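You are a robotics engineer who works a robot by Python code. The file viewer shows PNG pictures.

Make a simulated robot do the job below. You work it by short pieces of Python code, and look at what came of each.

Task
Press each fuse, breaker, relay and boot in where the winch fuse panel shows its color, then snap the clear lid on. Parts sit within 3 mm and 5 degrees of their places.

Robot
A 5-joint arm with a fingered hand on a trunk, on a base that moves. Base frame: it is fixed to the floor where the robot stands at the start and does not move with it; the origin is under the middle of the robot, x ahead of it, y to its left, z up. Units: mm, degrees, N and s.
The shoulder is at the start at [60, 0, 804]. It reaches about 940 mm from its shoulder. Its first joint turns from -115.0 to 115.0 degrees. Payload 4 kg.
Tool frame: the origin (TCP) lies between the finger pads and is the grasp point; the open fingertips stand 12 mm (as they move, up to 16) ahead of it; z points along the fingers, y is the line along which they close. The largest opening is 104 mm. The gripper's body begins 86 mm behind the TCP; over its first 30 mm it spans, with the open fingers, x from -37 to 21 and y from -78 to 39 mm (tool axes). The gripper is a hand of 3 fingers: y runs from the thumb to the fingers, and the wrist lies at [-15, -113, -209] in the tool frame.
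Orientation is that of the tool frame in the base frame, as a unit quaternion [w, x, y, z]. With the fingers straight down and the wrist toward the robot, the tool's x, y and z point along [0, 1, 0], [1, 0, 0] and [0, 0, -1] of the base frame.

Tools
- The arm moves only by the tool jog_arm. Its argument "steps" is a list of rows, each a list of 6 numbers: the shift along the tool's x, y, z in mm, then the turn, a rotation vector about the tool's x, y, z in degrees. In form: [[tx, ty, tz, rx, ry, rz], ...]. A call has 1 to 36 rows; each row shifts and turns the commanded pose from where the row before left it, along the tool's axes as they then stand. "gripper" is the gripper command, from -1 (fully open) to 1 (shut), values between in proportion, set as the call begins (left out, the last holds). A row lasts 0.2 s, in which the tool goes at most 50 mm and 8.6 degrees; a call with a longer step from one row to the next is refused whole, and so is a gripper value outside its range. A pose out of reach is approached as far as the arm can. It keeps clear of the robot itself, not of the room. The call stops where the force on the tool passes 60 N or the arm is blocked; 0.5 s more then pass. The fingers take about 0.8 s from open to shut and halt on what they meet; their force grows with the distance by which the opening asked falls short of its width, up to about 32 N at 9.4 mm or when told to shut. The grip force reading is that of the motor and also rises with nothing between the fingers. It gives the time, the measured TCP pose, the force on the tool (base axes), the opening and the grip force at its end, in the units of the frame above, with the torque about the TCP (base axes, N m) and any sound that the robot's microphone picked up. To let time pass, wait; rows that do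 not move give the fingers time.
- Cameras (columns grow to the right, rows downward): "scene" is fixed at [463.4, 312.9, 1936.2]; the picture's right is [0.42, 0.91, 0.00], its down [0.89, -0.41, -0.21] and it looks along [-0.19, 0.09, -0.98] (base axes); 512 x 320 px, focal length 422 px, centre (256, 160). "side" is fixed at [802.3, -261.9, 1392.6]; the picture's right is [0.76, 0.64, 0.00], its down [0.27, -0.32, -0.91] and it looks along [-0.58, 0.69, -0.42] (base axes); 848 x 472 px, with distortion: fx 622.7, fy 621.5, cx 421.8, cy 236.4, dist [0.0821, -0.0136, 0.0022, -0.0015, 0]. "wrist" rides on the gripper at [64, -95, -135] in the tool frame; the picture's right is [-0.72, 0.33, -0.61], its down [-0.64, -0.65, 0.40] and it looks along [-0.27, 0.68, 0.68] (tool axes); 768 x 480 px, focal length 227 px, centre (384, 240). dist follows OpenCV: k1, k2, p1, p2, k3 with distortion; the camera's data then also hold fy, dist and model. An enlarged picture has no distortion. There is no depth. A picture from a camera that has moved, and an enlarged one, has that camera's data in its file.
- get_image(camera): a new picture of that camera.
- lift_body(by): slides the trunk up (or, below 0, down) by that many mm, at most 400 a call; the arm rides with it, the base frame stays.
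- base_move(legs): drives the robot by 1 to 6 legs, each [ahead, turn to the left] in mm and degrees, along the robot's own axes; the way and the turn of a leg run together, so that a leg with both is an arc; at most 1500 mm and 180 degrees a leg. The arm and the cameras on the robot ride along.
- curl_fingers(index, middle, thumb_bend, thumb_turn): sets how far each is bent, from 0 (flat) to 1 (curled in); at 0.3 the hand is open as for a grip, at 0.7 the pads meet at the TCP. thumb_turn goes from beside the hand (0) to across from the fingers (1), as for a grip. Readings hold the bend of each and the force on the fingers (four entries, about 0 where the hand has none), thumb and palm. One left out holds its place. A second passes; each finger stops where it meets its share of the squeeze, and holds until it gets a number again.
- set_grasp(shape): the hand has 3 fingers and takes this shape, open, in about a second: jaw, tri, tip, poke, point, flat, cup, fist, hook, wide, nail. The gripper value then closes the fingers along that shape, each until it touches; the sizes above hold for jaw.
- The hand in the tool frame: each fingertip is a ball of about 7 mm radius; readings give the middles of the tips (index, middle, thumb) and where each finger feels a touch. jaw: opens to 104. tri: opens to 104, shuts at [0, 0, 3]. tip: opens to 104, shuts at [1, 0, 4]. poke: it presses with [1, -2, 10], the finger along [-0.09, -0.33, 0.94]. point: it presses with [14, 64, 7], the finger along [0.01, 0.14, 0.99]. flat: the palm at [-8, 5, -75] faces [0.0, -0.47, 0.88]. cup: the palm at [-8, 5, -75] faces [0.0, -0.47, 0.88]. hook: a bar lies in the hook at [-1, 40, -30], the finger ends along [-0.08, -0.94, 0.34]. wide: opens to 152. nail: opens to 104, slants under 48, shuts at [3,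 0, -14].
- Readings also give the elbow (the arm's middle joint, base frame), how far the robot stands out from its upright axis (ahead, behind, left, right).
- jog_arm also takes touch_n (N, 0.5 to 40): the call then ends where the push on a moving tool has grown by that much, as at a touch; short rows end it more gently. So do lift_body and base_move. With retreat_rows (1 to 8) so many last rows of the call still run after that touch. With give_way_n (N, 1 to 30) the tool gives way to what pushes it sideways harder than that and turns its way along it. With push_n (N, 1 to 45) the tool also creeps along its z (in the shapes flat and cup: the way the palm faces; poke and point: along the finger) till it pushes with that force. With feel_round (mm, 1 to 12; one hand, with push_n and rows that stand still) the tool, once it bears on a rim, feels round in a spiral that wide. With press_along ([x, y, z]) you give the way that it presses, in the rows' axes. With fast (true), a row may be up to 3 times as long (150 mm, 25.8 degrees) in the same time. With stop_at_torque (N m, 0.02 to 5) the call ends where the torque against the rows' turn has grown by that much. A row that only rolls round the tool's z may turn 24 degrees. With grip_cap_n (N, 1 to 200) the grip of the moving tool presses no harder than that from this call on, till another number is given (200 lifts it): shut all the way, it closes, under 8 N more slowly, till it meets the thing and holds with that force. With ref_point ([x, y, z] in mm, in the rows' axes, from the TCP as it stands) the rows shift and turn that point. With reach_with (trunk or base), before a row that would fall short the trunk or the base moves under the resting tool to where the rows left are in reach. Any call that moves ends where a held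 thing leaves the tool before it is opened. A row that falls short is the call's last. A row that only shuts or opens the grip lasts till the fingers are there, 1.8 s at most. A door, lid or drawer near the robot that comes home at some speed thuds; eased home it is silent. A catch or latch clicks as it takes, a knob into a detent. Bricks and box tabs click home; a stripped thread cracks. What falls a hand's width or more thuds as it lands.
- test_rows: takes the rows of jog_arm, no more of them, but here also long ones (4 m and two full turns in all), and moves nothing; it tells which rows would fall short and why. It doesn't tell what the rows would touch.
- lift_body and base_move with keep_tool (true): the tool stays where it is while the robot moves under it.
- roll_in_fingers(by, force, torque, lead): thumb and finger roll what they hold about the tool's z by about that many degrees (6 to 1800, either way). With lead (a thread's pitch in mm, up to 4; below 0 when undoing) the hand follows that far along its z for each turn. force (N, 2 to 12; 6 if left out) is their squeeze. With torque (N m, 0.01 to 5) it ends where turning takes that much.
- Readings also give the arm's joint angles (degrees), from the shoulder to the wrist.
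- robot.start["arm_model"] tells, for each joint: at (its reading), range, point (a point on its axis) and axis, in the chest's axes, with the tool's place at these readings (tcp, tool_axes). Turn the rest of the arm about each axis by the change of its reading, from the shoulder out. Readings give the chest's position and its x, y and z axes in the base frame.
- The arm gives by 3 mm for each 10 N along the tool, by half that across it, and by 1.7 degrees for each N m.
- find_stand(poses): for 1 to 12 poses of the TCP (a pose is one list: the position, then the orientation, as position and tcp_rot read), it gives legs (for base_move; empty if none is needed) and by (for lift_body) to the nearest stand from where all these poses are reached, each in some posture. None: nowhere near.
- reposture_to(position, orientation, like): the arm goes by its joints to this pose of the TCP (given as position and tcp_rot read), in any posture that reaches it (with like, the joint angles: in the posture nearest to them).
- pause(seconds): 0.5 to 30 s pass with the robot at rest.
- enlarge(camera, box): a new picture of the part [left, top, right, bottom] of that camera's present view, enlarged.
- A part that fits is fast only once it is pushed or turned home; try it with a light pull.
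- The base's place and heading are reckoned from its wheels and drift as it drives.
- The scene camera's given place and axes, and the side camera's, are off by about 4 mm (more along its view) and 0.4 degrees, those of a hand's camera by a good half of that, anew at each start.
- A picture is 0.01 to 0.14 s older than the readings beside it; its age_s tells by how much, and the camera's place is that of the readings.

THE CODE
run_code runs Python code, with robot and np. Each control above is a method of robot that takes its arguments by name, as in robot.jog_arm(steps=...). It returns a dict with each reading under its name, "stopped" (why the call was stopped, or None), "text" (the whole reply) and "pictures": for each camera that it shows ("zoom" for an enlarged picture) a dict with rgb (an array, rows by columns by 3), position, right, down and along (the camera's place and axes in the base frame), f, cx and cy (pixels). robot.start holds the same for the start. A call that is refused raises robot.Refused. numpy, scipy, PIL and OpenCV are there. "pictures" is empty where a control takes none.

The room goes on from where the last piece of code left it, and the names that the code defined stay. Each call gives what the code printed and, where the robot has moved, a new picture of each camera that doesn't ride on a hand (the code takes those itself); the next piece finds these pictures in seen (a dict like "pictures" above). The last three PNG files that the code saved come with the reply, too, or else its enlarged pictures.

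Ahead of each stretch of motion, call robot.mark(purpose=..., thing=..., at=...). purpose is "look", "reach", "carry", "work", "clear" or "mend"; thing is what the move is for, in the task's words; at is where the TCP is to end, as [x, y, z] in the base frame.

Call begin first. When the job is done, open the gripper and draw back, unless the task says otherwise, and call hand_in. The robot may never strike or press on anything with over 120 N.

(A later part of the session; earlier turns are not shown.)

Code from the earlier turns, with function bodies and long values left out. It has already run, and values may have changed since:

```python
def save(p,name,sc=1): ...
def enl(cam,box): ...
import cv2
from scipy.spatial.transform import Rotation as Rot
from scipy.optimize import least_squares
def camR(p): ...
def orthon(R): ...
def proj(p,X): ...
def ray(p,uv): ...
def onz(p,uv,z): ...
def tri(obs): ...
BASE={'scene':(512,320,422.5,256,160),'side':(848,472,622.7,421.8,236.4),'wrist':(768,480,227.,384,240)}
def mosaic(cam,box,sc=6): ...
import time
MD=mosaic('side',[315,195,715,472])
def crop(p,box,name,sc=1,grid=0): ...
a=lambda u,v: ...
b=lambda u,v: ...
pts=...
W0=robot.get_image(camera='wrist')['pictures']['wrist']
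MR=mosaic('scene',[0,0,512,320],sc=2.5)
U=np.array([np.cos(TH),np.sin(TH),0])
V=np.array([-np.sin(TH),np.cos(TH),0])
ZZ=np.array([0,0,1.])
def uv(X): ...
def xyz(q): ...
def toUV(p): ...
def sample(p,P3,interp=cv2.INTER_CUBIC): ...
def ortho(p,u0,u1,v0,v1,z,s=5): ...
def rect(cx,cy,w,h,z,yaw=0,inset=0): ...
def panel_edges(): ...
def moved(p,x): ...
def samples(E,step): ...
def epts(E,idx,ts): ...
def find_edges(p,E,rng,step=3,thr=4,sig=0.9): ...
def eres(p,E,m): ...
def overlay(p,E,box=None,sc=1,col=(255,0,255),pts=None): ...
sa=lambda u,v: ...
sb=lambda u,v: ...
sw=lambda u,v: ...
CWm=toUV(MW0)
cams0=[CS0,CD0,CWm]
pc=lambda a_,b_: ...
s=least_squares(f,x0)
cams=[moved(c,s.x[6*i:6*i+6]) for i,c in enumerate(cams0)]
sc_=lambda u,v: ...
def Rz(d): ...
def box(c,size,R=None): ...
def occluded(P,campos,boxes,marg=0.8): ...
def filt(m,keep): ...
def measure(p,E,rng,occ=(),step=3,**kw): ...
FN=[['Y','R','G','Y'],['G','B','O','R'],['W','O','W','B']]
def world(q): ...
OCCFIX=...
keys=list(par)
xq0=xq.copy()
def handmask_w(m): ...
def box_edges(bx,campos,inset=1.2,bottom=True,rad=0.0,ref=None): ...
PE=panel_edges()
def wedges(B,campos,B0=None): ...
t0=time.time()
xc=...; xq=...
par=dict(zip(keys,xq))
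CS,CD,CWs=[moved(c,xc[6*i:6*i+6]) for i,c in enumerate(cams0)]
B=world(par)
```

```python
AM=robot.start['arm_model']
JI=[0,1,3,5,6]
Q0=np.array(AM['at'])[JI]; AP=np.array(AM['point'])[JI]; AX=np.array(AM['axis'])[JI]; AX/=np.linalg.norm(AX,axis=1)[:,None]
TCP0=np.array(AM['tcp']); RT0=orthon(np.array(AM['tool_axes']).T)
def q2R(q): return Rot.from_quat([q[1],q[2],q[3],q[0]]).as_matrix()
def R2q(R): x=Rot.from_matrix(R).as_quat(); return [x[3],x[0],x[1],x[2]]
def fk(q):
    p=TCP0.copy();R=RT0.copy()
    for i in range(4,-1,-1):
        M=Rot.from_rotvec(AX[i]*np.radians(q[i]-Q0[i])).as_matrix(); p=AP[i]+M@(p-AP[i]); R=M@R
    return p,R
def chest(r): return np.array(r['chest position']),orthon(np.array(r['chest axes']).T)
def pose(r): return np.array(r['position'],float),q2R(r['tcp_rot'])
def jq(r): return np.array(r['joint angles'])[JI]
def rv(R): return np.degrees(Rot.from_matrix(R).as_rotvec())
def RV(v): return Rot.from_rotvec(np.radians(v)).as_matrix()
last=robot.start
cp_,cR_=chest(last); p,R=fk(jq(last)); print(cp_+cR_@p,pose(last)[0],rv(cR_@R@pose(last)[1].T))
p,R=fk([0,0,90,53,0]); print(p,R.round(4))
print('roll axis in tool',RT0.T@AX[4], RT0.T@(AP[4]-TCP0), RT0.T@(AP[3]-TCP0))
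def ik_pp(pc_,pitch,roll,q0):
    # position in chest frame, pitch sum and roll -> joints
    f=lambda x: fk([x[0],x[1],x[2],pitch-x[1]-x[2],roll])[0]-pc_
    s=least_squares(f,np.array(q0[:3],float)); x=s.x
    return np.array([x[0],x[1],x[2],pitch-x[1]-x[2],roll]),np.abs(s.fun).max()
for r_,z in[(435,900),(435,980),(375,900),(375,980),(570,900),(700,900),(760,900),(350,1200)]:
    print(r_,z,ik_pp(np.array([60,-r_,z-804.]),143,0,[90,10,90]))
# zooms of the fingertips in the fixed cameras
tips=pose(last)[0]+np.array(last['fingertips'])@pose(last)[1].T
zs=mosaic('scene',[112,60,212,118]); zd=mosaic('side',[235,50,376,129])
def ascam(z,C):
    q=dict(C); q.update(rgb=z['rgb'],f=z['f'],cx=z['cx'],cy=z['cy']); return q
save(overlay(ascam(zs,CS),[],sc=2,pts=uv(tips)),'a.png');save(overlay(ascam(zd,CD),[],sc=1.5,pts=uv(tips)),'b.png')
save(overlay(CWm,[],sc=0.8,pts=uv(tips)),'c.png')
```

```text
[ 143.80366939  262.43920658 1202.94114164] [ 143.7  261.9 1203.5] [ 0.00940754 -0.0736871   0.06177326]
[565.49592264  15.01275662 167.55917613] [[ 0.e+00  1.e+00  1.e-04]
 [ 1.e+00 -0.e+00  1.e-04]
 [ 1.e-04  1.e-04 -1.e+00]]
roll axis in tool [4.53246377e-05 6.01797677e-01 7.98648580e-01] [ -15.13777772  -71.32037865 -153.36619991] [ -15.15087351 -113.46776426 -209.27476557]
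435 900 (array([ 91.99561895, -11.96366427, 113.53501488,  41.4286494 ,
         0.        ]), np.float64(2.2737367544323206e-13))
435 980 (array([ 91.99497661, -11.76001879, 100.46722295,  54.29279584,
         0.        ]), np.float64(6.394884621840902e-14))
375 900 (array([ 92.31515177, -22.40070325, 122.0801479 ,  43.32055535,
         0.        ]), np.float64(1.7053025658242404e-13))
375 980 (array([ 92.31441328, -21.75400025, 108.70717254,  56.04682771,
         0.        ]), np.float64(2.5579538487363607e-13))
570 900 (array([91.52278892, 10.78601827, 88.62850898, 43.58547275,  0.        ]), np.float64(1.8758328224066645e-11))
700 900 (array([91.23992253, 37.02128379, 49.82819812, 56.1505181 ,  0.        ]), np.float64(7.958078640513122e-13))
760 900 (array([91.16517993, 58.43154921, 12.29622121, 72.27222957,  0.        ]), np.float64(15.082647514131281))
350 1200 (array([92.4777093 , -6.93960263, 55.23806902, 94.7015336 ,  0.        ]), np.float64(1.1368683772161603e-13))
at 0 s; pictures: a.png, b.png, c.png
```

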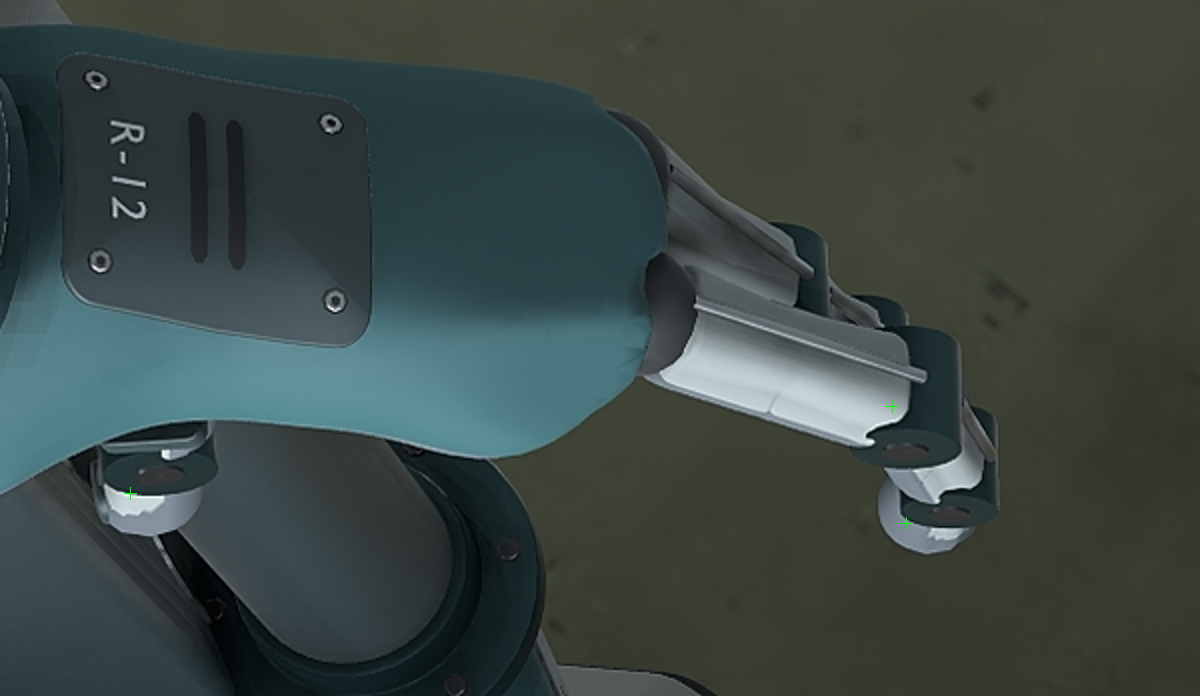

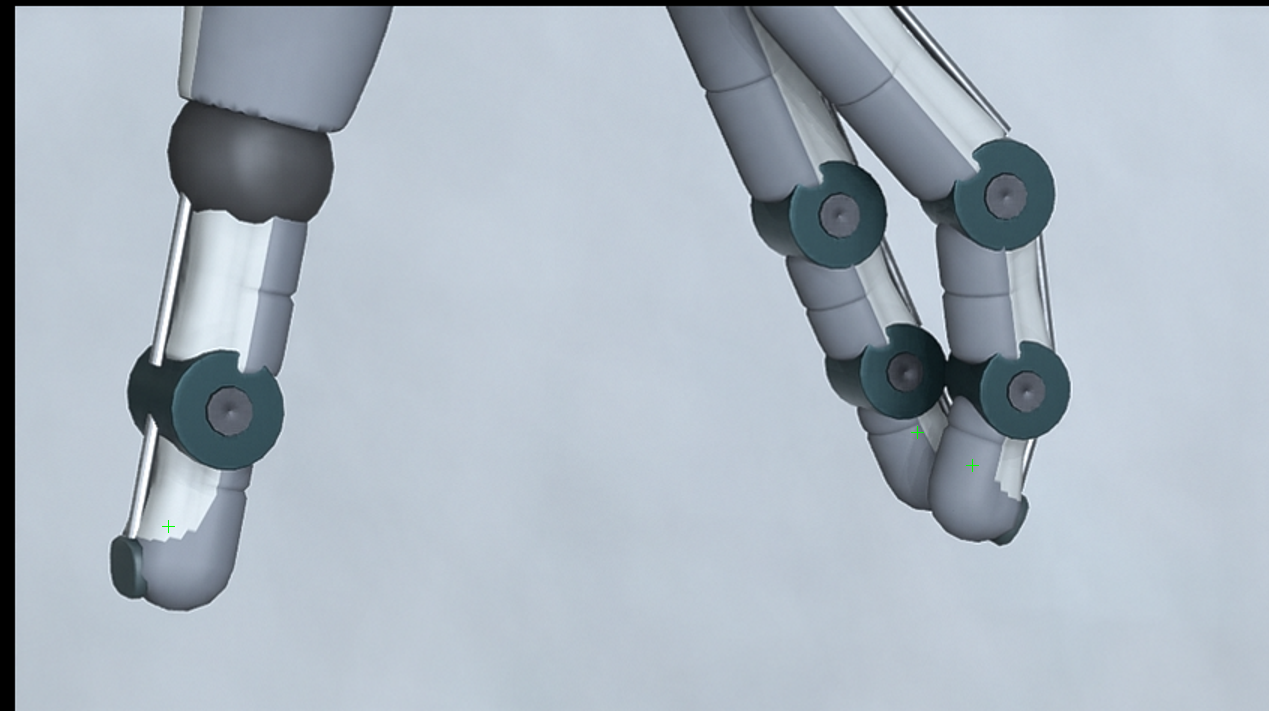

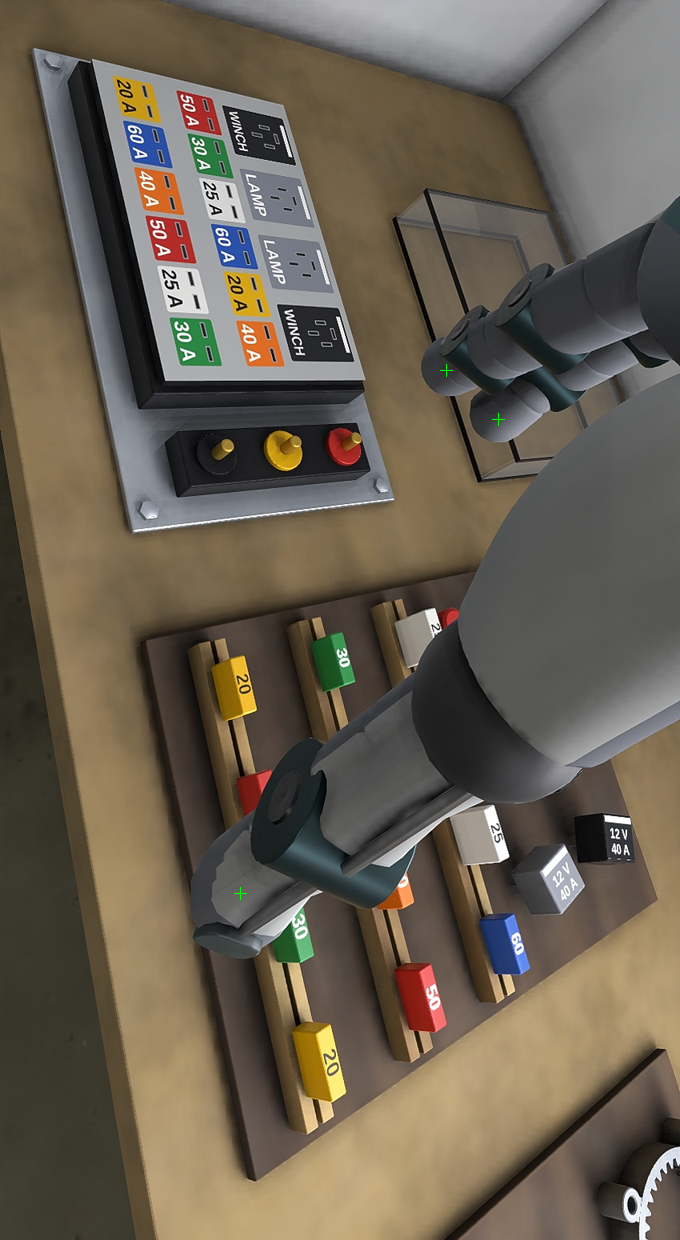

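```python
Zs,Zd=ascam(zs,CS),ascam(zd,CD)
th,r1=tri([(Zs,(152/2,486/2)),(Zd,(184/1.5,557/1.5)),(CWs,(241/.8,900/.8))])
mi,r2=tri([(Zs,(927/2,506/2)),(Zd,(977/1.5,494/1.5)),(CWs,(498/.8,416/.8))])
print(th-uv(tips[2]),r1,mi-uv(tips[1]),r2)
print('wristcam',CWs['position']-CWm['position'],rv(camR(CWs).T@camR(CWm)))
R_=ascam(MR,CS)
for px in[(0,0),(0,400),(0,799),(146,799),(413,0),(672,210)]: print(px,onz(R_,px,0).round(0))
for px in[(825,44),(1254,367),(146,799),(511,390)]: print(px,onz(R_,px,855).round(0))
w0=ascam(W0,CWs)
for px in [(0,374),(350,366),(351,391),(374,394)]: print(px,onz(w0,np.array(px)/1.5,0).round(0))
print('corner',tri([(R_,(1254,367)),(w0,(610/1.5,247/1.5))]))
print(robot.find_stand(poses=[list(xyz([374.6,186,900]))+R2q(np.array([V,U,-ZZ]).T)]))
```

```text
[-1.00196095  3.0693643  -5.44089038] [np.float64(0.2894661642475471), np.float64(0.9700750688503995), np.float64(1.165634137446399)] [-1.40754425  4.74526766 -5.41551464] [np.float64(0.1826581085428548), np.float64(0.06686960745990486), np.float64(0.16141262056590133)]
wristcam [-2.53405129  3.16219593 -4.9808475 ] [-0.10137512 -0.14494899  0.21233819]
(0, 0) [-1237.   183.     0.]
(0, 400) [-621. -383.    0.]
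(0, 799) [ -95. -866.    0.]
(146, 799) [  98. -701.    0.]
(413, 0) [-597.  727.    0.]
(672, 210) [ 95. 723.   0.]
(825, 44) [301. 709. 855.]
(1254, 367) [876. 710. 855.]
(146, 799) [ 300. -348.  855.]
(511, 390) [298. 185. 855.]
(0, 374) [-315.  726.    0.]
(350, 366) [353. 723.   0.]
(351, 391) [348. 628.   0.]
(374, 394) [417. 611.   0.]
corner (array([875.31282752, 714.05095098, 853.4303481 ]), [np.float64(3.355995623453993), np.float64(3.3559956234539747)])
{'stopped': None, 'text': 'legs: [[0.0, -45.0], [-212.1, 0.0], [0.0, 45.0]]\nby: 100.0', 'legs': [[0.0, -45.0], [-212.1, 0.0], [0.0, 45.0]], 'by': 100.0, 'pictures': {}}
at 0 s; pictures: scene, side
```

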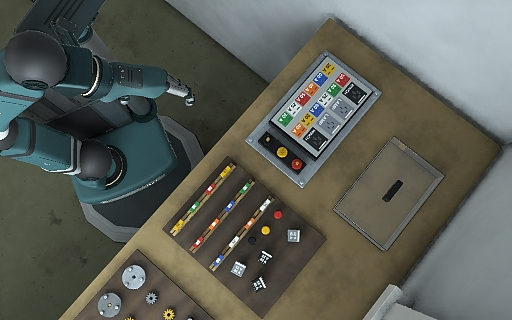

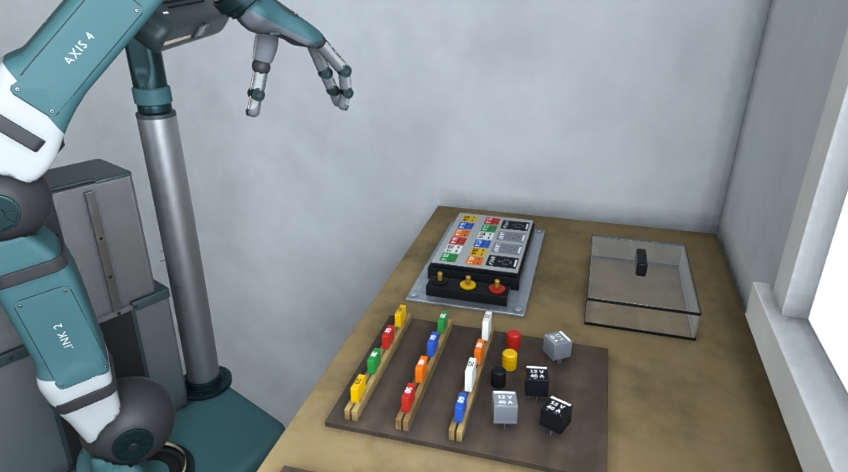

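```python
S=dict(yaw=-24.7,t=np.array([-1.3,3.9,-5.4]),last=robot.start)
def o2w(p,R=None):
    M=Rz(S['yaw']); return (M@p+S['t']) if R is None else (M@p+S['t'],M@R)
def w2o(p,R=None):
    M=Rz(-S['yaw']); p=np.array(p,float); return M@(p-S['t']) if R is None else (M@(p-S['t']),M@R)
def toolW(): return o2w(*pose(S['last']))
ATOOL=np.array([0,0.601798,0.798649]); WTOOL=np.array([-15.15,-113.47,-209.27])
def Rtool(psi,phi,theta=0):
    y=np.array([1.,0,0]); z=np.array([0,np.sin(np.radians(phi)),-np.cos(np.radians(phi))])
    return Rz(psi)@np.array([np.cross(y,z),y,z]).T@RV([theta,0,0])
def shoulderW():
    c,R=chest(S['last']); c,R=o2w(c,R); return c+R@np.array([60,-0.1,0]),np.degrees(np.arctan2(R[1,0],R[0,0]))
def cr2(a,b): return a[0]*b[1]-a[1]*b[0]
def miss(p,R,sh):  # lateral miss of the shoulder from the needed arm plane
    w=p+R@WTOOL;a_=R@ATOOL; return cr2(a_[:2]/np.linalg.norm(a_[:2]),(sh-w)[:2])
from scipy.optimize import brentq
def phi_for(g,G,psi,sh):
    f=lambda ph: miss(np.array(g)-Rtool(psi,ph)@G,Rtool(psi,ph),sh); return brentq(f,-45,45)
def drive_for(p,R):
    sh,h=shoulderW(); d=np.array([np.cos(np.radians(h)),np.sin(np.radians(h)),0])
    m0,m1=miss(p,R,sh),miss(p,R,sh+d); return -m0/(m1-m0)
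def brief(r,full=False):
    p,R=o2w(*pose(r)); sh,h=shoulderW()
    s=f"t={r['t']} W={p.round(1)} psi={np.degrees(np.arctan2(R[1,1],R[0,1])):.1f} z={R[:,2].round(3)} F={np.round(Rz(S['yaw'])@np.array(r['wrist_force']),1)} w={r['gripper_width']} ff={r['finger_force']} sh={sh.round(0)} h={h:.1f} stopped={r['stopped']}"
    known=('t:','position','tcp_rot','wrist_force','torque','gripper_width','finger_force','shape','bend','finger forces','fingertips','joint angles','elbow','trunk travel','robot x','stands out','chest')
    ex=[l for l in r['text'].split('\n') if full or not l.startswith(known)]
    print(s,*ex,sep='\n   ')
def do(fn,quiet=False,**kw):
    r=fn(**kw); S['last']=r
    if not quiet or r['stopped']: brief(r)
    return r
def mark(purpose,thing,pW): robot.mark(purpose=purpose,thing=thing,at=[round(float(v),1) for v in w2o(pW)])
def to_chest(pW,RW=None):
    c,Rc=chest(S['last'])
    if RW is None: return Rc.T@(w2o(pW)-c)
    p,R=w2o(pW,RW); return Rc.T@(p-c),Rc.T@R
def from_chest(p,R):
    c,Rc=chest(S['last']); return o2w(c+Rc@p,Rc@R)
def ik_pose(pW,RW,q0=None,w=(1,1,1)):
    p,R=to_chest(pW,RW)
    if q0 is None: q0=[-np.degrees(np.arctan2(p[1],p[0]-60)),10,90,43,0]
    def f(q):
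        a_,b_=fk(q); return np.r_[(a_-p)*3,rv(R.T@b_)*w]
    s=least_squares(f,np.array(q0,float)); return s.x,s.fun
def rows_from(poses,start=None):
    p0,R0=toolW() if start is None else start; rows=[]
    for p,R in poses:
        rows.append([float(v) for v in np.r_[R0.T@(p-p0),rv(R0.T@R)]]); p0,R0=p,R
    return rows
G_F=np.array([-2,-0.5,3.5])
slot=np.array([407.5,569.4,891+13])
phi=phi_for(slot,G_F,0,np.array([-75,440,0])); Rg=Rtool(0,phi); g=np.array([374.5,186.1,878+13]); pg=g-Rg@G_F
w_=pg+Rg@WTOOL;a_=Rg@ATOOL; vs=w_[1]-(w_[0]+75)*a_[1]/a_[0]; print(phi,vs)
c,Rc=o2w(*chest(S['last'])); h0=np.degrees(np.arctan2(Rc[1,0],Rc[0,0])); turn=90-h0; mid=np.radians(h0+turn/2)
ch=(-75-c[0])/np.cos(mid); arc=ch*np.radians(turn/2)/np.sin(np.radians(turn/2)); ahead=(vs-60)-(c[1]+ch*np.sin(mid))
print(arc,turn,ahead)
mark('reach','20 A fuse',pg)
r=do(robot.base_move,legs=[[arc,turn],[ahead,0]]); print(r['text'])
```

```text
9.530912648368814 63.951473591004046
-104.72688581678493 114.7 47.0267307254083
t=6.1 W=[-327.   163.4 1196.3] psi=155.5 z=[-0.001 -0.003 -1.   ] F=[0.1 0.4 0.7] w=103.5 ff=0.2 sh=[-69.  65. 799.] h=86.5 stopped=None
t: 6.1
position: [-362.5, 8.8, 1201.7]
tcp_rot: [0.001, 0.708, -0.706, 0.001]
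wrist_force: [-0.1, 0.4, 0.7]
torque: [0.01, 0.01, -0.02]
gripper_width: 103.5
finger_force: 0.2
shape: jaw
bend: [0.3, 0.3, 0.3, 0.97]
finger forces: [0.0, 0.0, 0.0, 0.0, 0.1, 0.1]
fingertips: [[6.3, 57.4, 2.6], [-12.1, 58.8, 4.0], [-0.4, -59.1, 2.2]]
joint angles: [-69.2, -17.7, 0.0, 63.8, 0.0, 97.0, 0.4]
elbow: [-21.5, 26.0, 1137.3]
trunk travel left (down, up): [-317.0, 673.0]
robot x, y, heading: [-66.7, -30.4, 111.1]
stands out: [286.0, 286.0, 333.0, 326.0]
chest position: [-65.6, -28.5, 804.8]
chest axes: [[-0.3614, 0.9324, 0.0], [-0.9324, -0.3614, -0.0001], [-0.0001, 0.0, 1.0]]
at 6 s; pictures: scene, side
```

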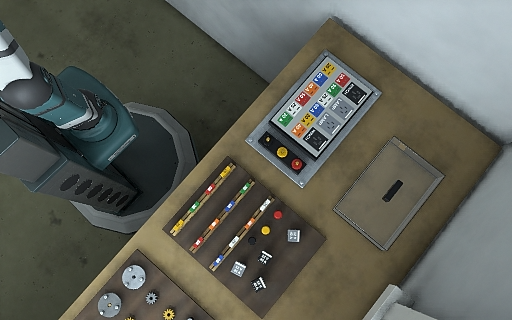

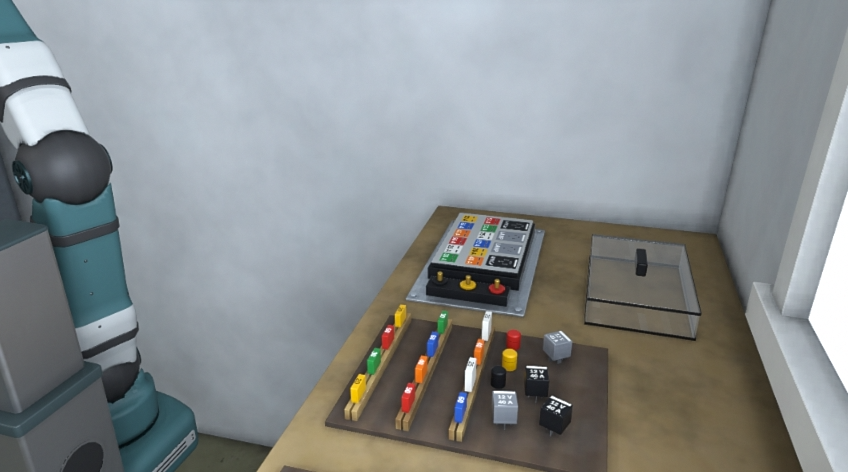

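```python
def ease(n,a=0.25):
    # trapezoid speed profile, n rows
    t=(np.arange(n*20)+.5)/(n*20); v=np.minimum(1,np.minimum(t/a,(1-t)/a)); c=np.cumsum(v); return (c/c[-1])[19::20]
def grip_for(w): return float(np.clip(1-w/52,-1,1))
def pose_pp(pW,pitch,roll,q0):
    q,e=ik_pp(to_chest(pW),pitch,roll,q0); return from_chest(*fk(q))[1],q,e
sh,h=shoulderW(); phi=phi_for(g,G_F,0,sh); Rg=Rtool(0,phi); hov=g-Rg@G_F+[0,0,45]
qh,e=ik_pose(hov,Rg); print(phi,qh,e.round(2))
q0=jq(S['last']); p0=to_chest(toolW()[0]); p1=to_chest(hov)
def cyl(p): return np.array([np.degrees(np.arctan2(p[1],p[0]-60)),np.hypot(p[0]-60,p[1]),p[2]])
c0,c1=cyl(p0),cyl(p1); poses=[]; q=q0
for s_ in ease(26,0.22):
    az=c0[0]+(c1[0]-c0[0])*s_; rr=c0[1]+(c1[1]-c0[1])*min(1,s_*1.0)**0.8; z=c0[2]+(c1[2]-c0[2])*s_**2.2
    pc_=np.array([60+rr*np.cos(np.radians(az)),rr*np.sin(np.radians(az)),z])
    q,e=ik_pp(pc_,q0[1:4].sum()+(qh[1:4].sum()-q0[1:4].sum())*s_,q0[4]+(qh[4]-q0[4])*s_,q); poses.append(from_chest(*fk(q)))
rows=rows_from(poses); R_=np.array(rows); print(np.linalg.norm(R_[:,:3],axis=1).max(),np.linalg.norm(R_[:,3:],axis=1).max())
print(robot.test_rows(steps=rows)['text'])
```

```text
9.52756137195487 [ 74.09681219  -9.33062128 104.82431299  46.47491404  15.58200533] [ 0.  0.  0. -0. -0.  0.]
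58.4336112243672 7.6994309947081705
every row is in reach
fingertips at the last pose, as now bent (base frame): [[316.0, 354.0, 944.0], [324.0, 339.0, 940.0], [212.0, 299.0, 944.0]]
at 6 s; pictures: scene, side
```

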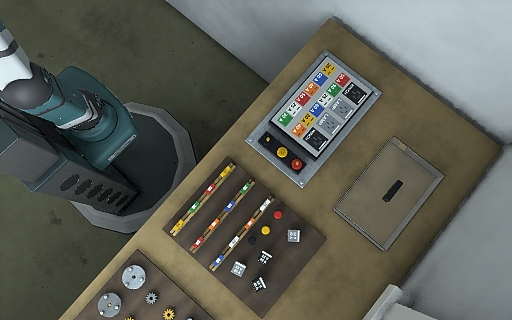

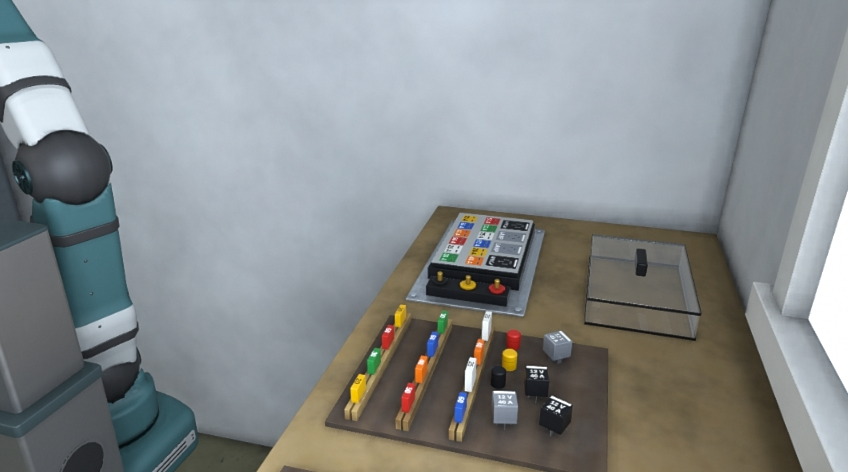

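```python
poses=[]; q=q0
for s_ in ease(31,0.2):
    az=c0[0]+(c1[0]-c0[0])*s_; rr=c0[1]+(c1[1]-c0[1])*min(1,s_*1.0)**0.8; z=c0[2]+(c1[2]-c0[2])*s_**2.2
    pc_=np.array([60+rr*np.cos(np.radians(az)),rr*np.sin(np.radians(az)),z])
    q,e=ik_pp(pc_,q0[1:4].sum()+(qh[1:4].sum()-q0[1:4].sum())*s_,q0[4]+(qh[4]-q0[4])*s_,q); poses.append(from_chest(*fk(q)))
rows=rows_from(poses); R_=np.array(rows); print(np.linalg.norm(R_[:,:3],axis=1).max())
r=do(robot.jog_arm,steps=rows,gripper=grip_for(30)); print(r['text']); print('target',hov, rv(toolW()[1]@Rg.T))
def wcam(z):
    q=dict(z); q['position'],R=o2w(np.array(z['position'],float),orthon(camR(z)).T); q['right'],q['down'],q['along']=R.T; return q
Wf=robot.get_image(camera='wrist')['pictures']['wrist']
save(overlay(wcam(Wf),wedges(B,wcam(Wf)['position']),sc=2),'a.png')
```

```text
48.65530650070692
t=12.7 W=[376.1 187.6 940.6] psi=0.1 z=[-0.005  0.163 -0.987] F=[0.4 0.5 0.3] w=31.7 ff=0.1 sh=[-69.  65. 799.] h=86.5 stopped=None
   joints allow a turn about the tool's z of: [0.0, 0.0]
t: 12.7
position: [266.1, 324.6, 946.0]
tcp_rot: [-0.07, 0.537, 0.839, 0.042]
wrist_force: [0.2, 0.6, 0.3]
torque: [0.02, 0.01, 0.0]
gripper_width: 31.7
finger_force: 0.1
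shape: jaw
bend: [0.59, 0.59, 0.57, 1.0]
finger forces: [0.0, 0.0, 0.1, 0.0, 0.0, 0.0]
fingertips: [[5.8, 21.6, 4.0], [-11.1, 20.6, 3.2], [0.2, -23.4, 3.0]]
joint angles: [74.1, -8.9, 0.0, 103.9, 0.0, 47.2, 15.5]
elbow: [-99.9, 17.1, 1145.2]
joints allow a turn about the tool's z of: [0.0, 0.0]
trunk travel left (down, up): [-317.0, 673.0]
robot x, y, heading: [-66.7, -30.4, 111.1]
stands out: [286.0, 286.0, 326.0, 498.0]
chest position: [-65.6, -28.5, 804.8]
chest axes: [[-0.3609, 0.9326, 0.0], [-0.9326, -0.3609, 0.0], [0.0, 0.0, 1.0]]
target [375.         187.49308509 939.78276538] [-0.16177558  0.26968989  0.08011965]
at 13 s; pictures: scene, side, a.png
```

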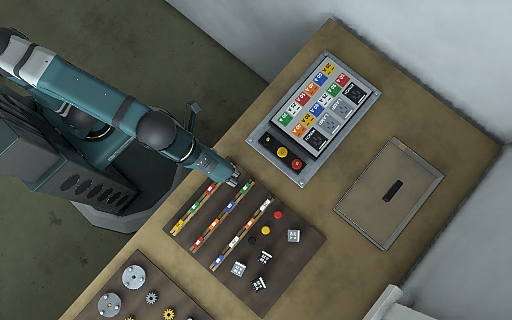

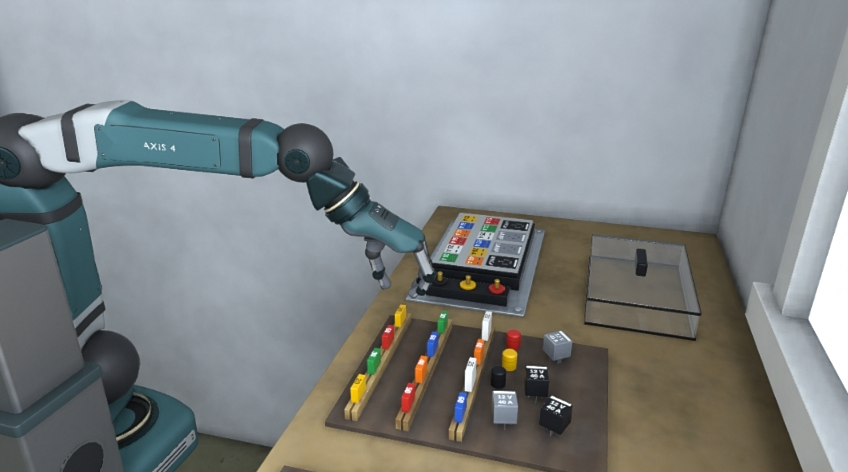

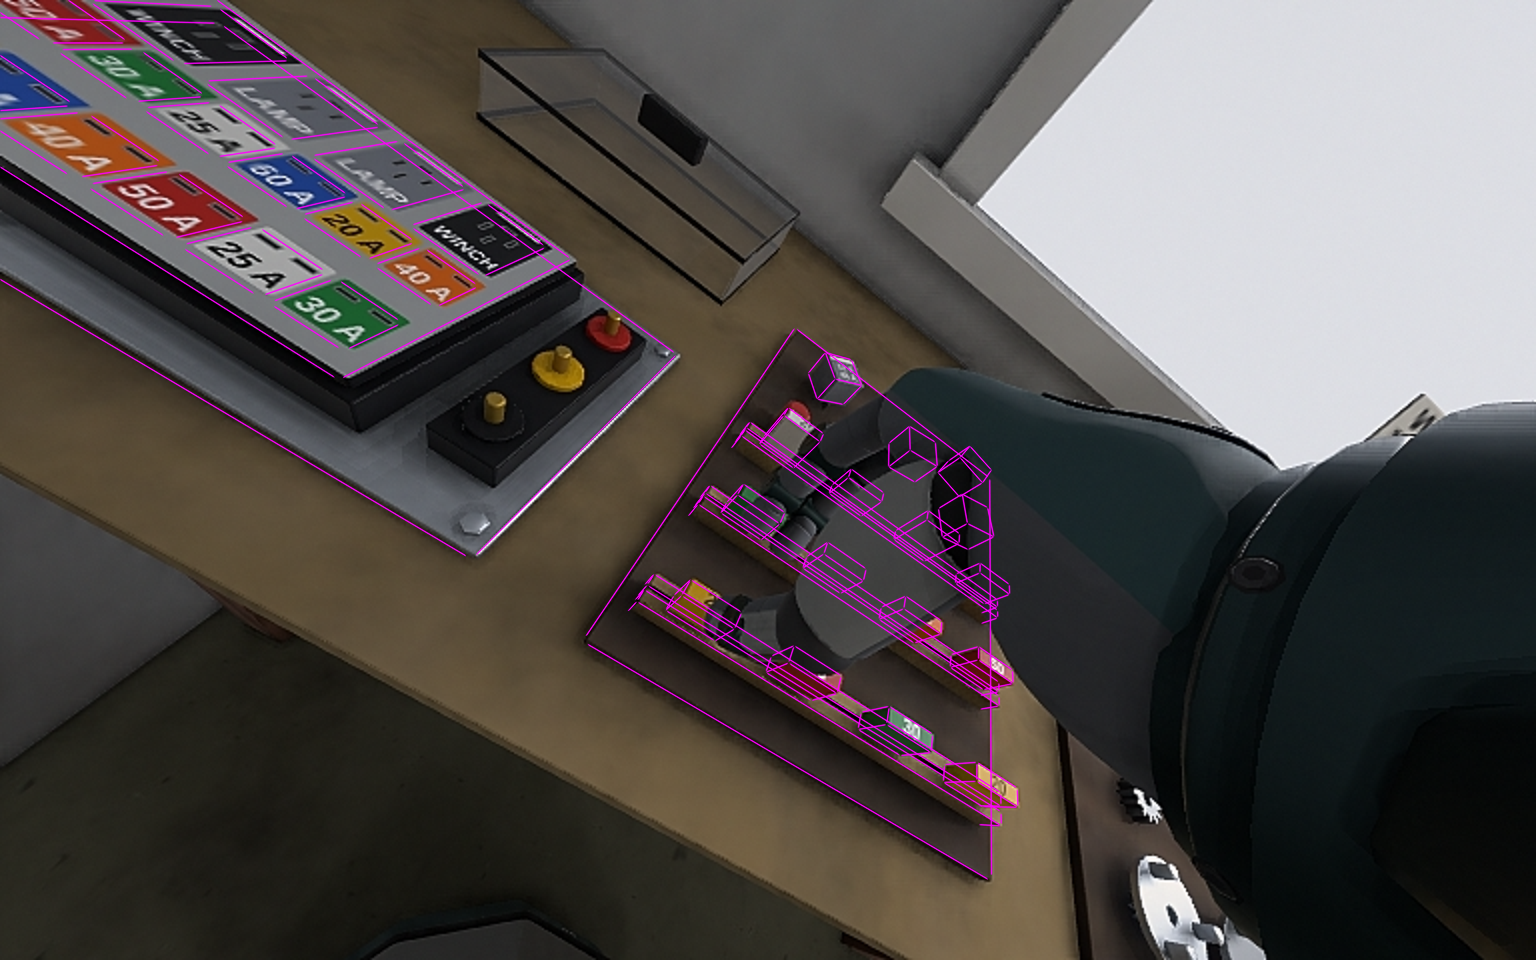

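```python
HANDPOLY=np.array([(690,650),(690,595),(770,580),(715,520),(740,480),(795,430),(875,372),(915,355),(1050,380),(1280,435),(1536,375),(1536,960),(1235,960),(1140,770),(1125,725),(1015,665),(980,600),(850,690),(805,688),(745,668)])/2.
def nohand(p,m,poly=None):
    poly=HANDPOLY if poly is None else poly
    x=(m['x']-[p['cx'],p['cy']])*227/p['f']+[384,240]
    return filt(m,np.array([cv2.pointPolygonTest(poly.astype(np.float32),(float(a_),float(b_)),False)<0 for a_,b_ in x],bool))
def fitcam(p,B,rngs,extra_occ=(),prior=(15,1.0),verbose=True,poly=None):
    x=np.zeros(6)
    for rng in rngs:
        c=moved(p,x); E=wedges(B,c['position'])
        m=nohand(c,measure(c,E,rng,list(B.values())+OCCFIX+list(extra_occ),step=3,thr=3),poly)
        P,_=epts(E,m['idx'],m['ts'])
        f=lambda x: np.r_[((proj(moved(p,x),P)-m['x'])*m['n']).sum(1),x[:3]/prior[0],x[3:]/prior[1]]
        s=least_squares(f,x,loss='cauchy',f_scale=max(0.3,rng/5)); x=s.x
    if verbose: print('fitcam',x.round(2),'n',len(s.fun),'med',np.median(np.abs(s.fun)).round(2),'inl',(np.abs(s.fun)<0.7).mean().round(2))
    return moved(p,x),x,(np.abs(s.fun)<0.7).mean()
c1,x1,_=fitcam(wcam(Wf),B,[6,4,3,2,1.5])
t0=time.time(); Wm=mosaic('wrist',[20,0,520,460],sc=3); print(time.time()-t0)
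c2,x2,_=fitcam(ascam(Wm,c1),B,[4,3,2])
def zoomat(cam,C,pW,sc=6):
    W,H,f0,cx0,cy0=BASE[cam]; q=dict(C); q.update(f=f0,cx=cx0,cy=cy0); u_,v_=proj(q,pW)[0]
    tw,th=int(np.ceil(W/sc)),int(np.ceil(H/sc)); x0=int(np.clip(round(u_-tw/2),0,W-tw)); y0=int(np.clip(round(v_-th/2),0,H-th))
    return ascam(enl(cam,[x0,y0,x0+tw,y0+th]),C)
pW,RW=toolW(); tipsW=pW+np.array(S['last']['fingertips'])@RW.T
zd=zoomat('side',CD,pW); zs=zoomat('scene',CS,pW); zw=zoomat('wrist',c2,pW)
save(overlay(zd,[],sc=1.6,pts=tipsW),'a.png');save(overlay(zs,[],sc=2.5,pts=tipsW),'b.png');save(overlay(zw,[],sc=1.6,pts=tipsW),'c.png')
```

```text
fitcam [-2.28  1.77  0.01 -0.18 -0.14  0.33] n 1612 med 0.16 inl 0.92
7.639754772186279
fitcam [ 0.13 -0.63  0.14  0.05  0.04  0.06] n 1596 med 0.29 inl 0.86
at 13 s; pictures: a.png, b.png, c.png
```

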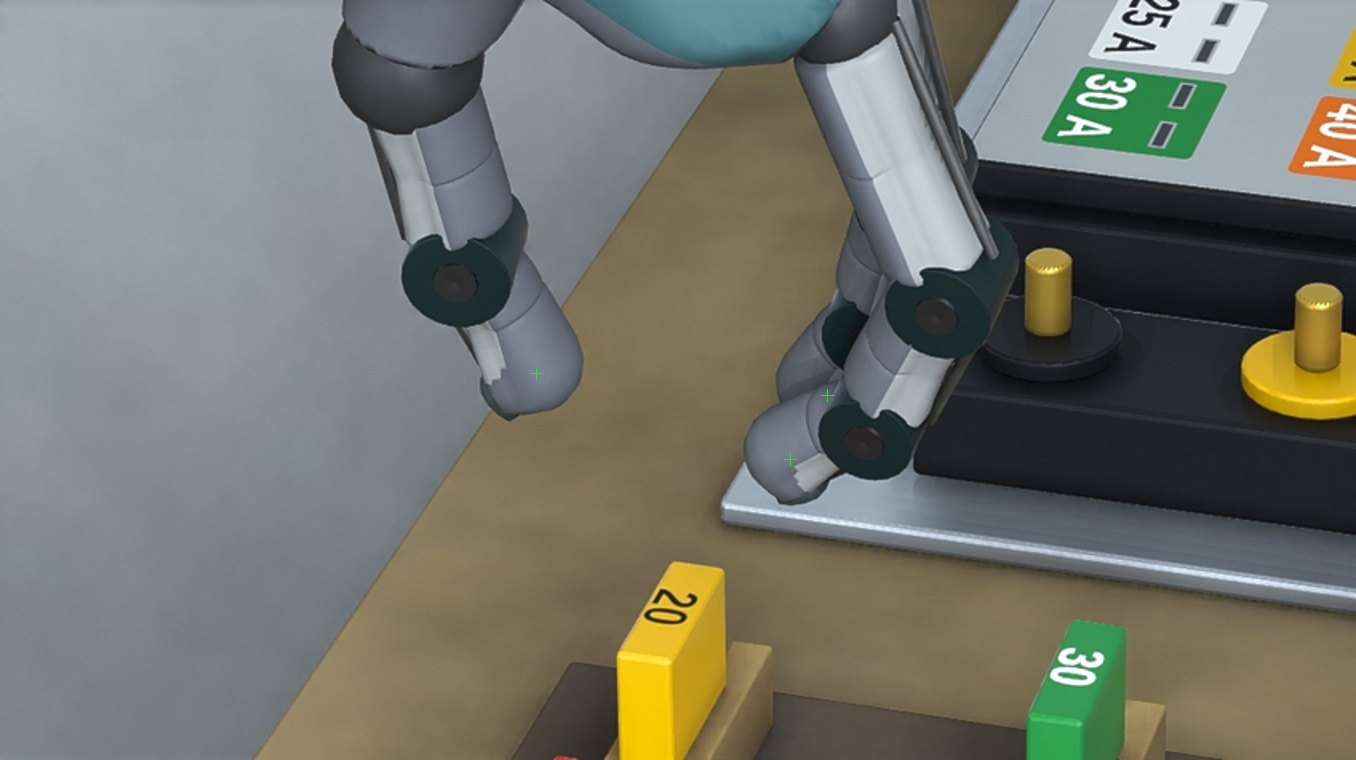

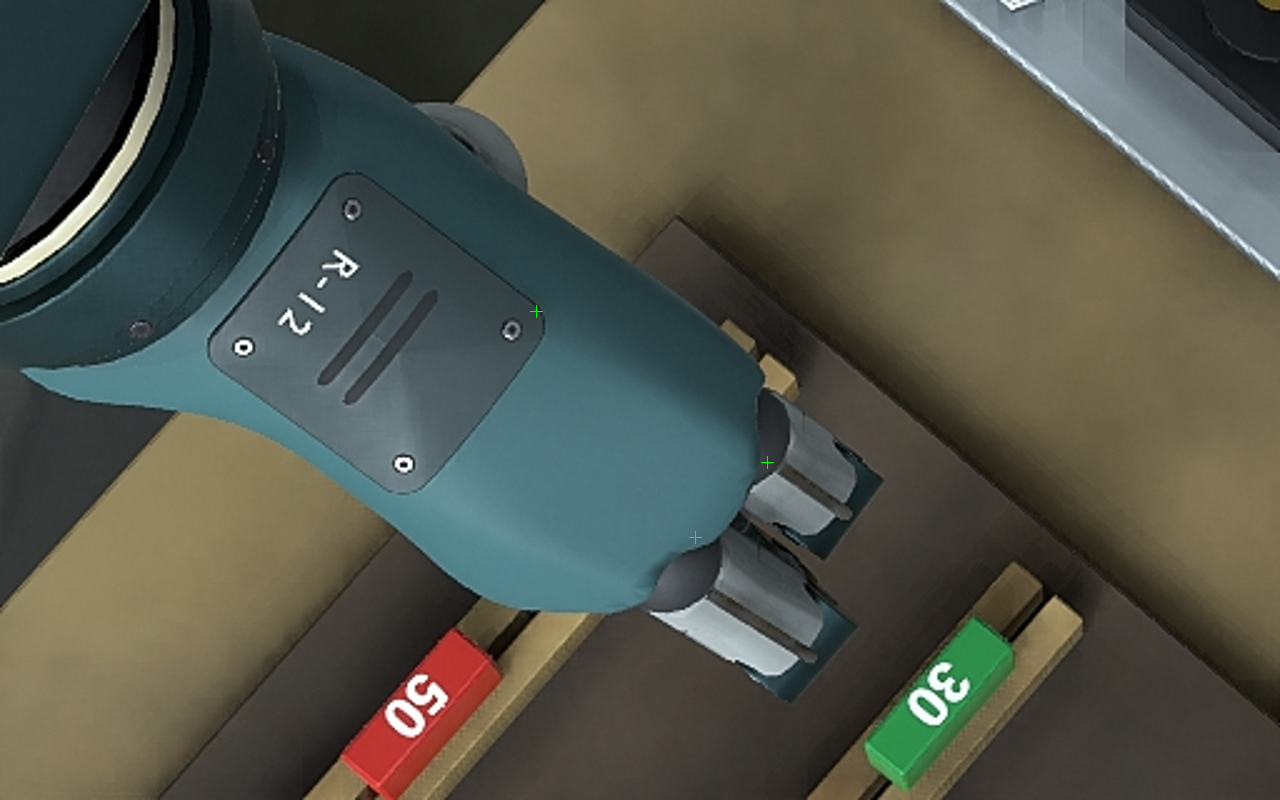

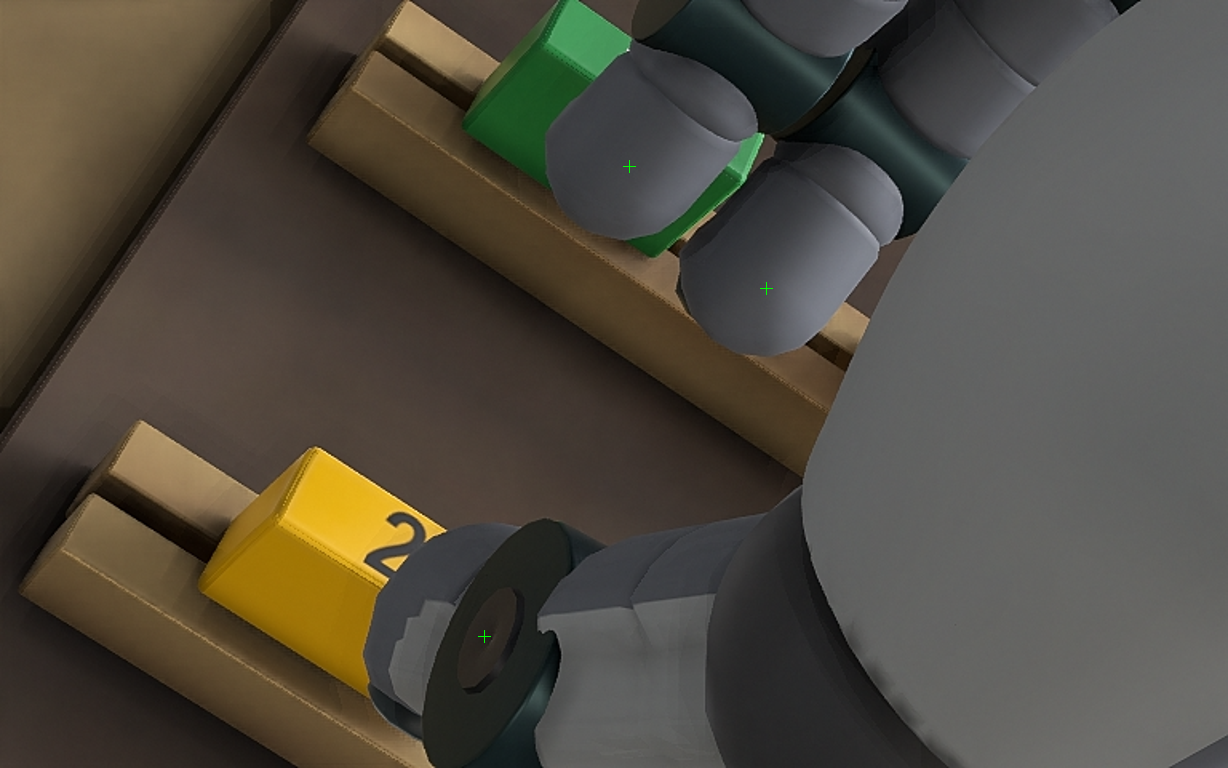

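```python
obs=[((822,386),(624,160)),((790,451),(761,272)),((532,363),(473,637))]
offs=[]
for (a_,b_),tw_ in zip(obs,tipsW):
    X,r_=tri([(zd,np.array(a_)/1.6),(zw,np.array(b_)/1.6)]); offs.append(X-tw_); print((X-tw_).round(2),np.round(r_,2))
off=np.mean(offs,0)
pT=pW+off; RT=Rz(0.2)@RW
HE=dict(p=RT.T@(c2['position']-pT),R=RT.T@camR(c2).T); print(HE['p'])
def wrist_pred(z):
    p,R=toolW(); q=dict(z); q['position']=p+R@HE['p']; q['right'],q['down'],q['along']=(R@HE['R']).T; return q
def tool_from_cam(c):
    R=camR(c).T@HE['R'].T; return c['position']-R@HE['p'],R
def update_from(c):
    p,R=tool_from_cam(c); p0,R0=toolW(); d=rv(R@R0.T); S['yaw']+=d[2]
    S['t']=p-Rz(S['yaw'])@pose(S['last'])[0]; S['tilt']=d[:2]
    print('  shift',(p-p0).round(2),'rot',d.round(2))
update_from(c2); brief(S['last'])
```

```text
[-0.96  0.91  1.19] [0.25 0.25]
[-0.07  1.27  0.98] [0.44 0.44]
[-1.04  1.05  1.05] [0.03 0.03]
[  64.32912657  -97.24099407 -134.95274228]
  shift [-0.69  1.08  1.07] rot [-0.   0.   0.2]
t=12.7 W=[375.4 188.7 941.7] psi=0.3 z=[-0.005  0.163 -0.987] F=[0.4 0.5 0.3] w=31.7 ff=0.1 sh=[-69.  65. 800.] h=86.7 stopped=None
   joints allow a turn about the tool's z of: [0.0, 0.0]
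at 13 s; pictures: none, as the robot has not moved
```

```python
def curve(P,rad):
    P=[np.array(p,float) for p in P]; out=[P[0]]
    for i in range(1,len(P)-1):
        a_,b_,c_=P[i-1],P[i],P[i+1]; l1,l2=np.linalg.norm(b_-a_),np.linalg.norm(c_-b_)
        r1=min(rad,l1*(0.5 if i>1 else 0.9)); r2=min(rad,l2*(0.5 if i<len(P)-2 else 0.9))
        s_=b_+(a_-b_)/max(l1,1e-9)*r1; e_=b_+(c_-b_)/max(l2,1e-9)*r2
        for t in np.linspace(0,1,15): out.append((1-t)**2*s_+2*t*(1-t)*b_+t*t*e_)
    out.append(P[-1]); out=np.array(out); L=np.r_[0,np.cumsum(np.linalg.norm(np.diff(out,axis=0),axis=1))]
    return (lambda s_: np.array([np.interp(s_*L[-1],L,out[:,k]) for k in range(3)])),L[-1]
def plan(vias,Rend=None,vmax=30,rad=25,turn=(0,0.7),nmin=2,a=0.3,pr=None,w=(1,1,1)):
    p0,R0=toolW(); q0,_=ik_pose(p0,R0,jq(S['last']))
    if Rend is not None: q1,e=ik_pose(vias[-1],Rend,w=w); pr=(q1[1:4].sum(),q1[4]); S['ikerr']=e
    elif pr is None: pr=(q0[1:4].sum(),q0[4])
    cv_,L=curve([p0]+list(vias),rad)
    n=max(nmin,int(np.ceil(L/(vmax*(1-a)))))
    while True:
        poses=[];q=q0
        for s_ in ease(n,a):
            k=np.clip((s_-turn[0])/(turn[1]-turn[0]),0,1); k=k*k*(3-2*k); p=cv_(s_)
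            R,q,e=pose_pp(p,q0[1:4].sum()*(1-k)+pr[0]*k,q0[4]*(1-k)+pr[1]*k,q)
            assert e<0.5 and -17.9<q[1] and 2<q[2]<147 and abs(q[0])<111.5,('reach',q,e)
            poses.append((p,R))
        rows=rows_from(poses); A=np.array(rows)
        if np.linalg.norm(A[:,3:],axis=1).max()<7 and np.linalg.norm(A[:,:3],axis=1).max()<49: break
        n+=1
    S['goal']=poses[-1]; return rows
def go(vias,Rend=None,vmax=30,rad=25,turn=(0,0.7),nmin=2,a=0.3,pr=None,w=(1,1,1),**kw):
    rows=plan(vias,Rend,vmax,rad,turn,nmin,a,pr,w); r=do(robot.jog_arm,steps=rows,**kw)
    p,R=toolW(); print('   err',(p-S['goal'][0]).round(2),rv(R@S['goal'][1].T).round(2),'rows',len(rows)); return r
Z0=[[0.]*6]
sh,h=shoulderW(); phi=phi_for(g,G_F,0,sh); Rg=Rtool(0,phi); pg=g-Rg@G_F
mark('reach','20 A fuse',pg)
go([pg+[0,0,22],pg],Rg,vmax=14,rad=15)
zd0=zoomat('side',CD,pg)
r=do(robot.jog_arm,steps=Z0,gripper=1); print(r['text'])
zd=zoomat('side',CD,pg); zw=wrist_pred(enl('wrist',[315,255,443,335]))
E=box_edges(B['f00'],CD['position'])
save(overlay(zd0,E,sc=1.3),'a.png');save(overlay(zd,E,sc=1.3),'b.png');save(overlay(zw,box_edges(B['f00'],zw['position']),sc=1.3),'c.png')
```

```text
t=14.1 W=[373.1 186.1 893.8] psi=-0.2 z=[ 0.006  0.167 -0.986] F=[ 0.2 -0.4  0.5] w=31.7 ff=0.0 sh=[-69.  65. 800.] h=86.7 stopped=None
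   joints allow a turn about the tool's z of: [0.0, 0.0]
   err [-1.87 -1.39 -1.01] [ 0.07 -0.33 -0.19] rows 5
t=15.8 W=[373.  185.8 894. ] psi=-0.2 z=[ 0.006  0.167 -0.986] F=[-0.7 -0.1  0.4] w=7.9 ff=28.3 sh=[-69.  65. 800.] h=86.7 stopped=None
   mean force: [0.34, 0.12, 0.25]
   touch: [[6.2, 2.2, 5.7], [-11.1, 2.5, 4.5], [0.0, -7.4, 1.7]]
   joints allow a turn about the tool's z of: [0.0, 0.0]
t: 15.8
position: [265.1, 321.0, 898.3]
tcp_rot: [-0.069, 0.54, 0.837, 0.048]
wrist_force: [-0.6, -0.4, 0.4]
mean force: [0.34, 0.12, 0.25]
torque: [0.03, -0.03, 0.01]
gripper_width: 7.9
finger_force: 28.3
shape: jaw
bend: [0.69, 0.69, 0.65, 1.0]
finger forces: [0.6, 0.6, 0.0, 0.0, 0.7, 0.1]
fingertips: [[5.0, 8.4, 3.8], [-10.6, 9.6, 3.8], [0.0, -13.3, 2.9]]
touch: [[6.2, 2.2, 5.7], [-11.1, 2.5, 4.5], [0.0, -7.4, 1.7]]
joint angles: [74.3, -9.0, 0.0, 111.8, 0.0, 38.9, 15.7]
elbow: [-100.7, 16.4, 1145.8]
joints allow a turn about the tool's z of: [0.0, 0.0]
trunk travel left (down, up): [-317.0, 673.0]
robot x, y, heading: [-66.7, -30.4, 111.1]
stands out: [286.0, 286.0, 326.0, 487.0]
chest position: [-65.5, -28.5, 804.8]
chest axes: [[-0.3609, 0.9326, 0.0], [-0.9326, -0.3609, 0.0], [0.0, 0.0, 1.0]]
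at 16 s; pictures: scene, side, a.png, b.png, c.png
```

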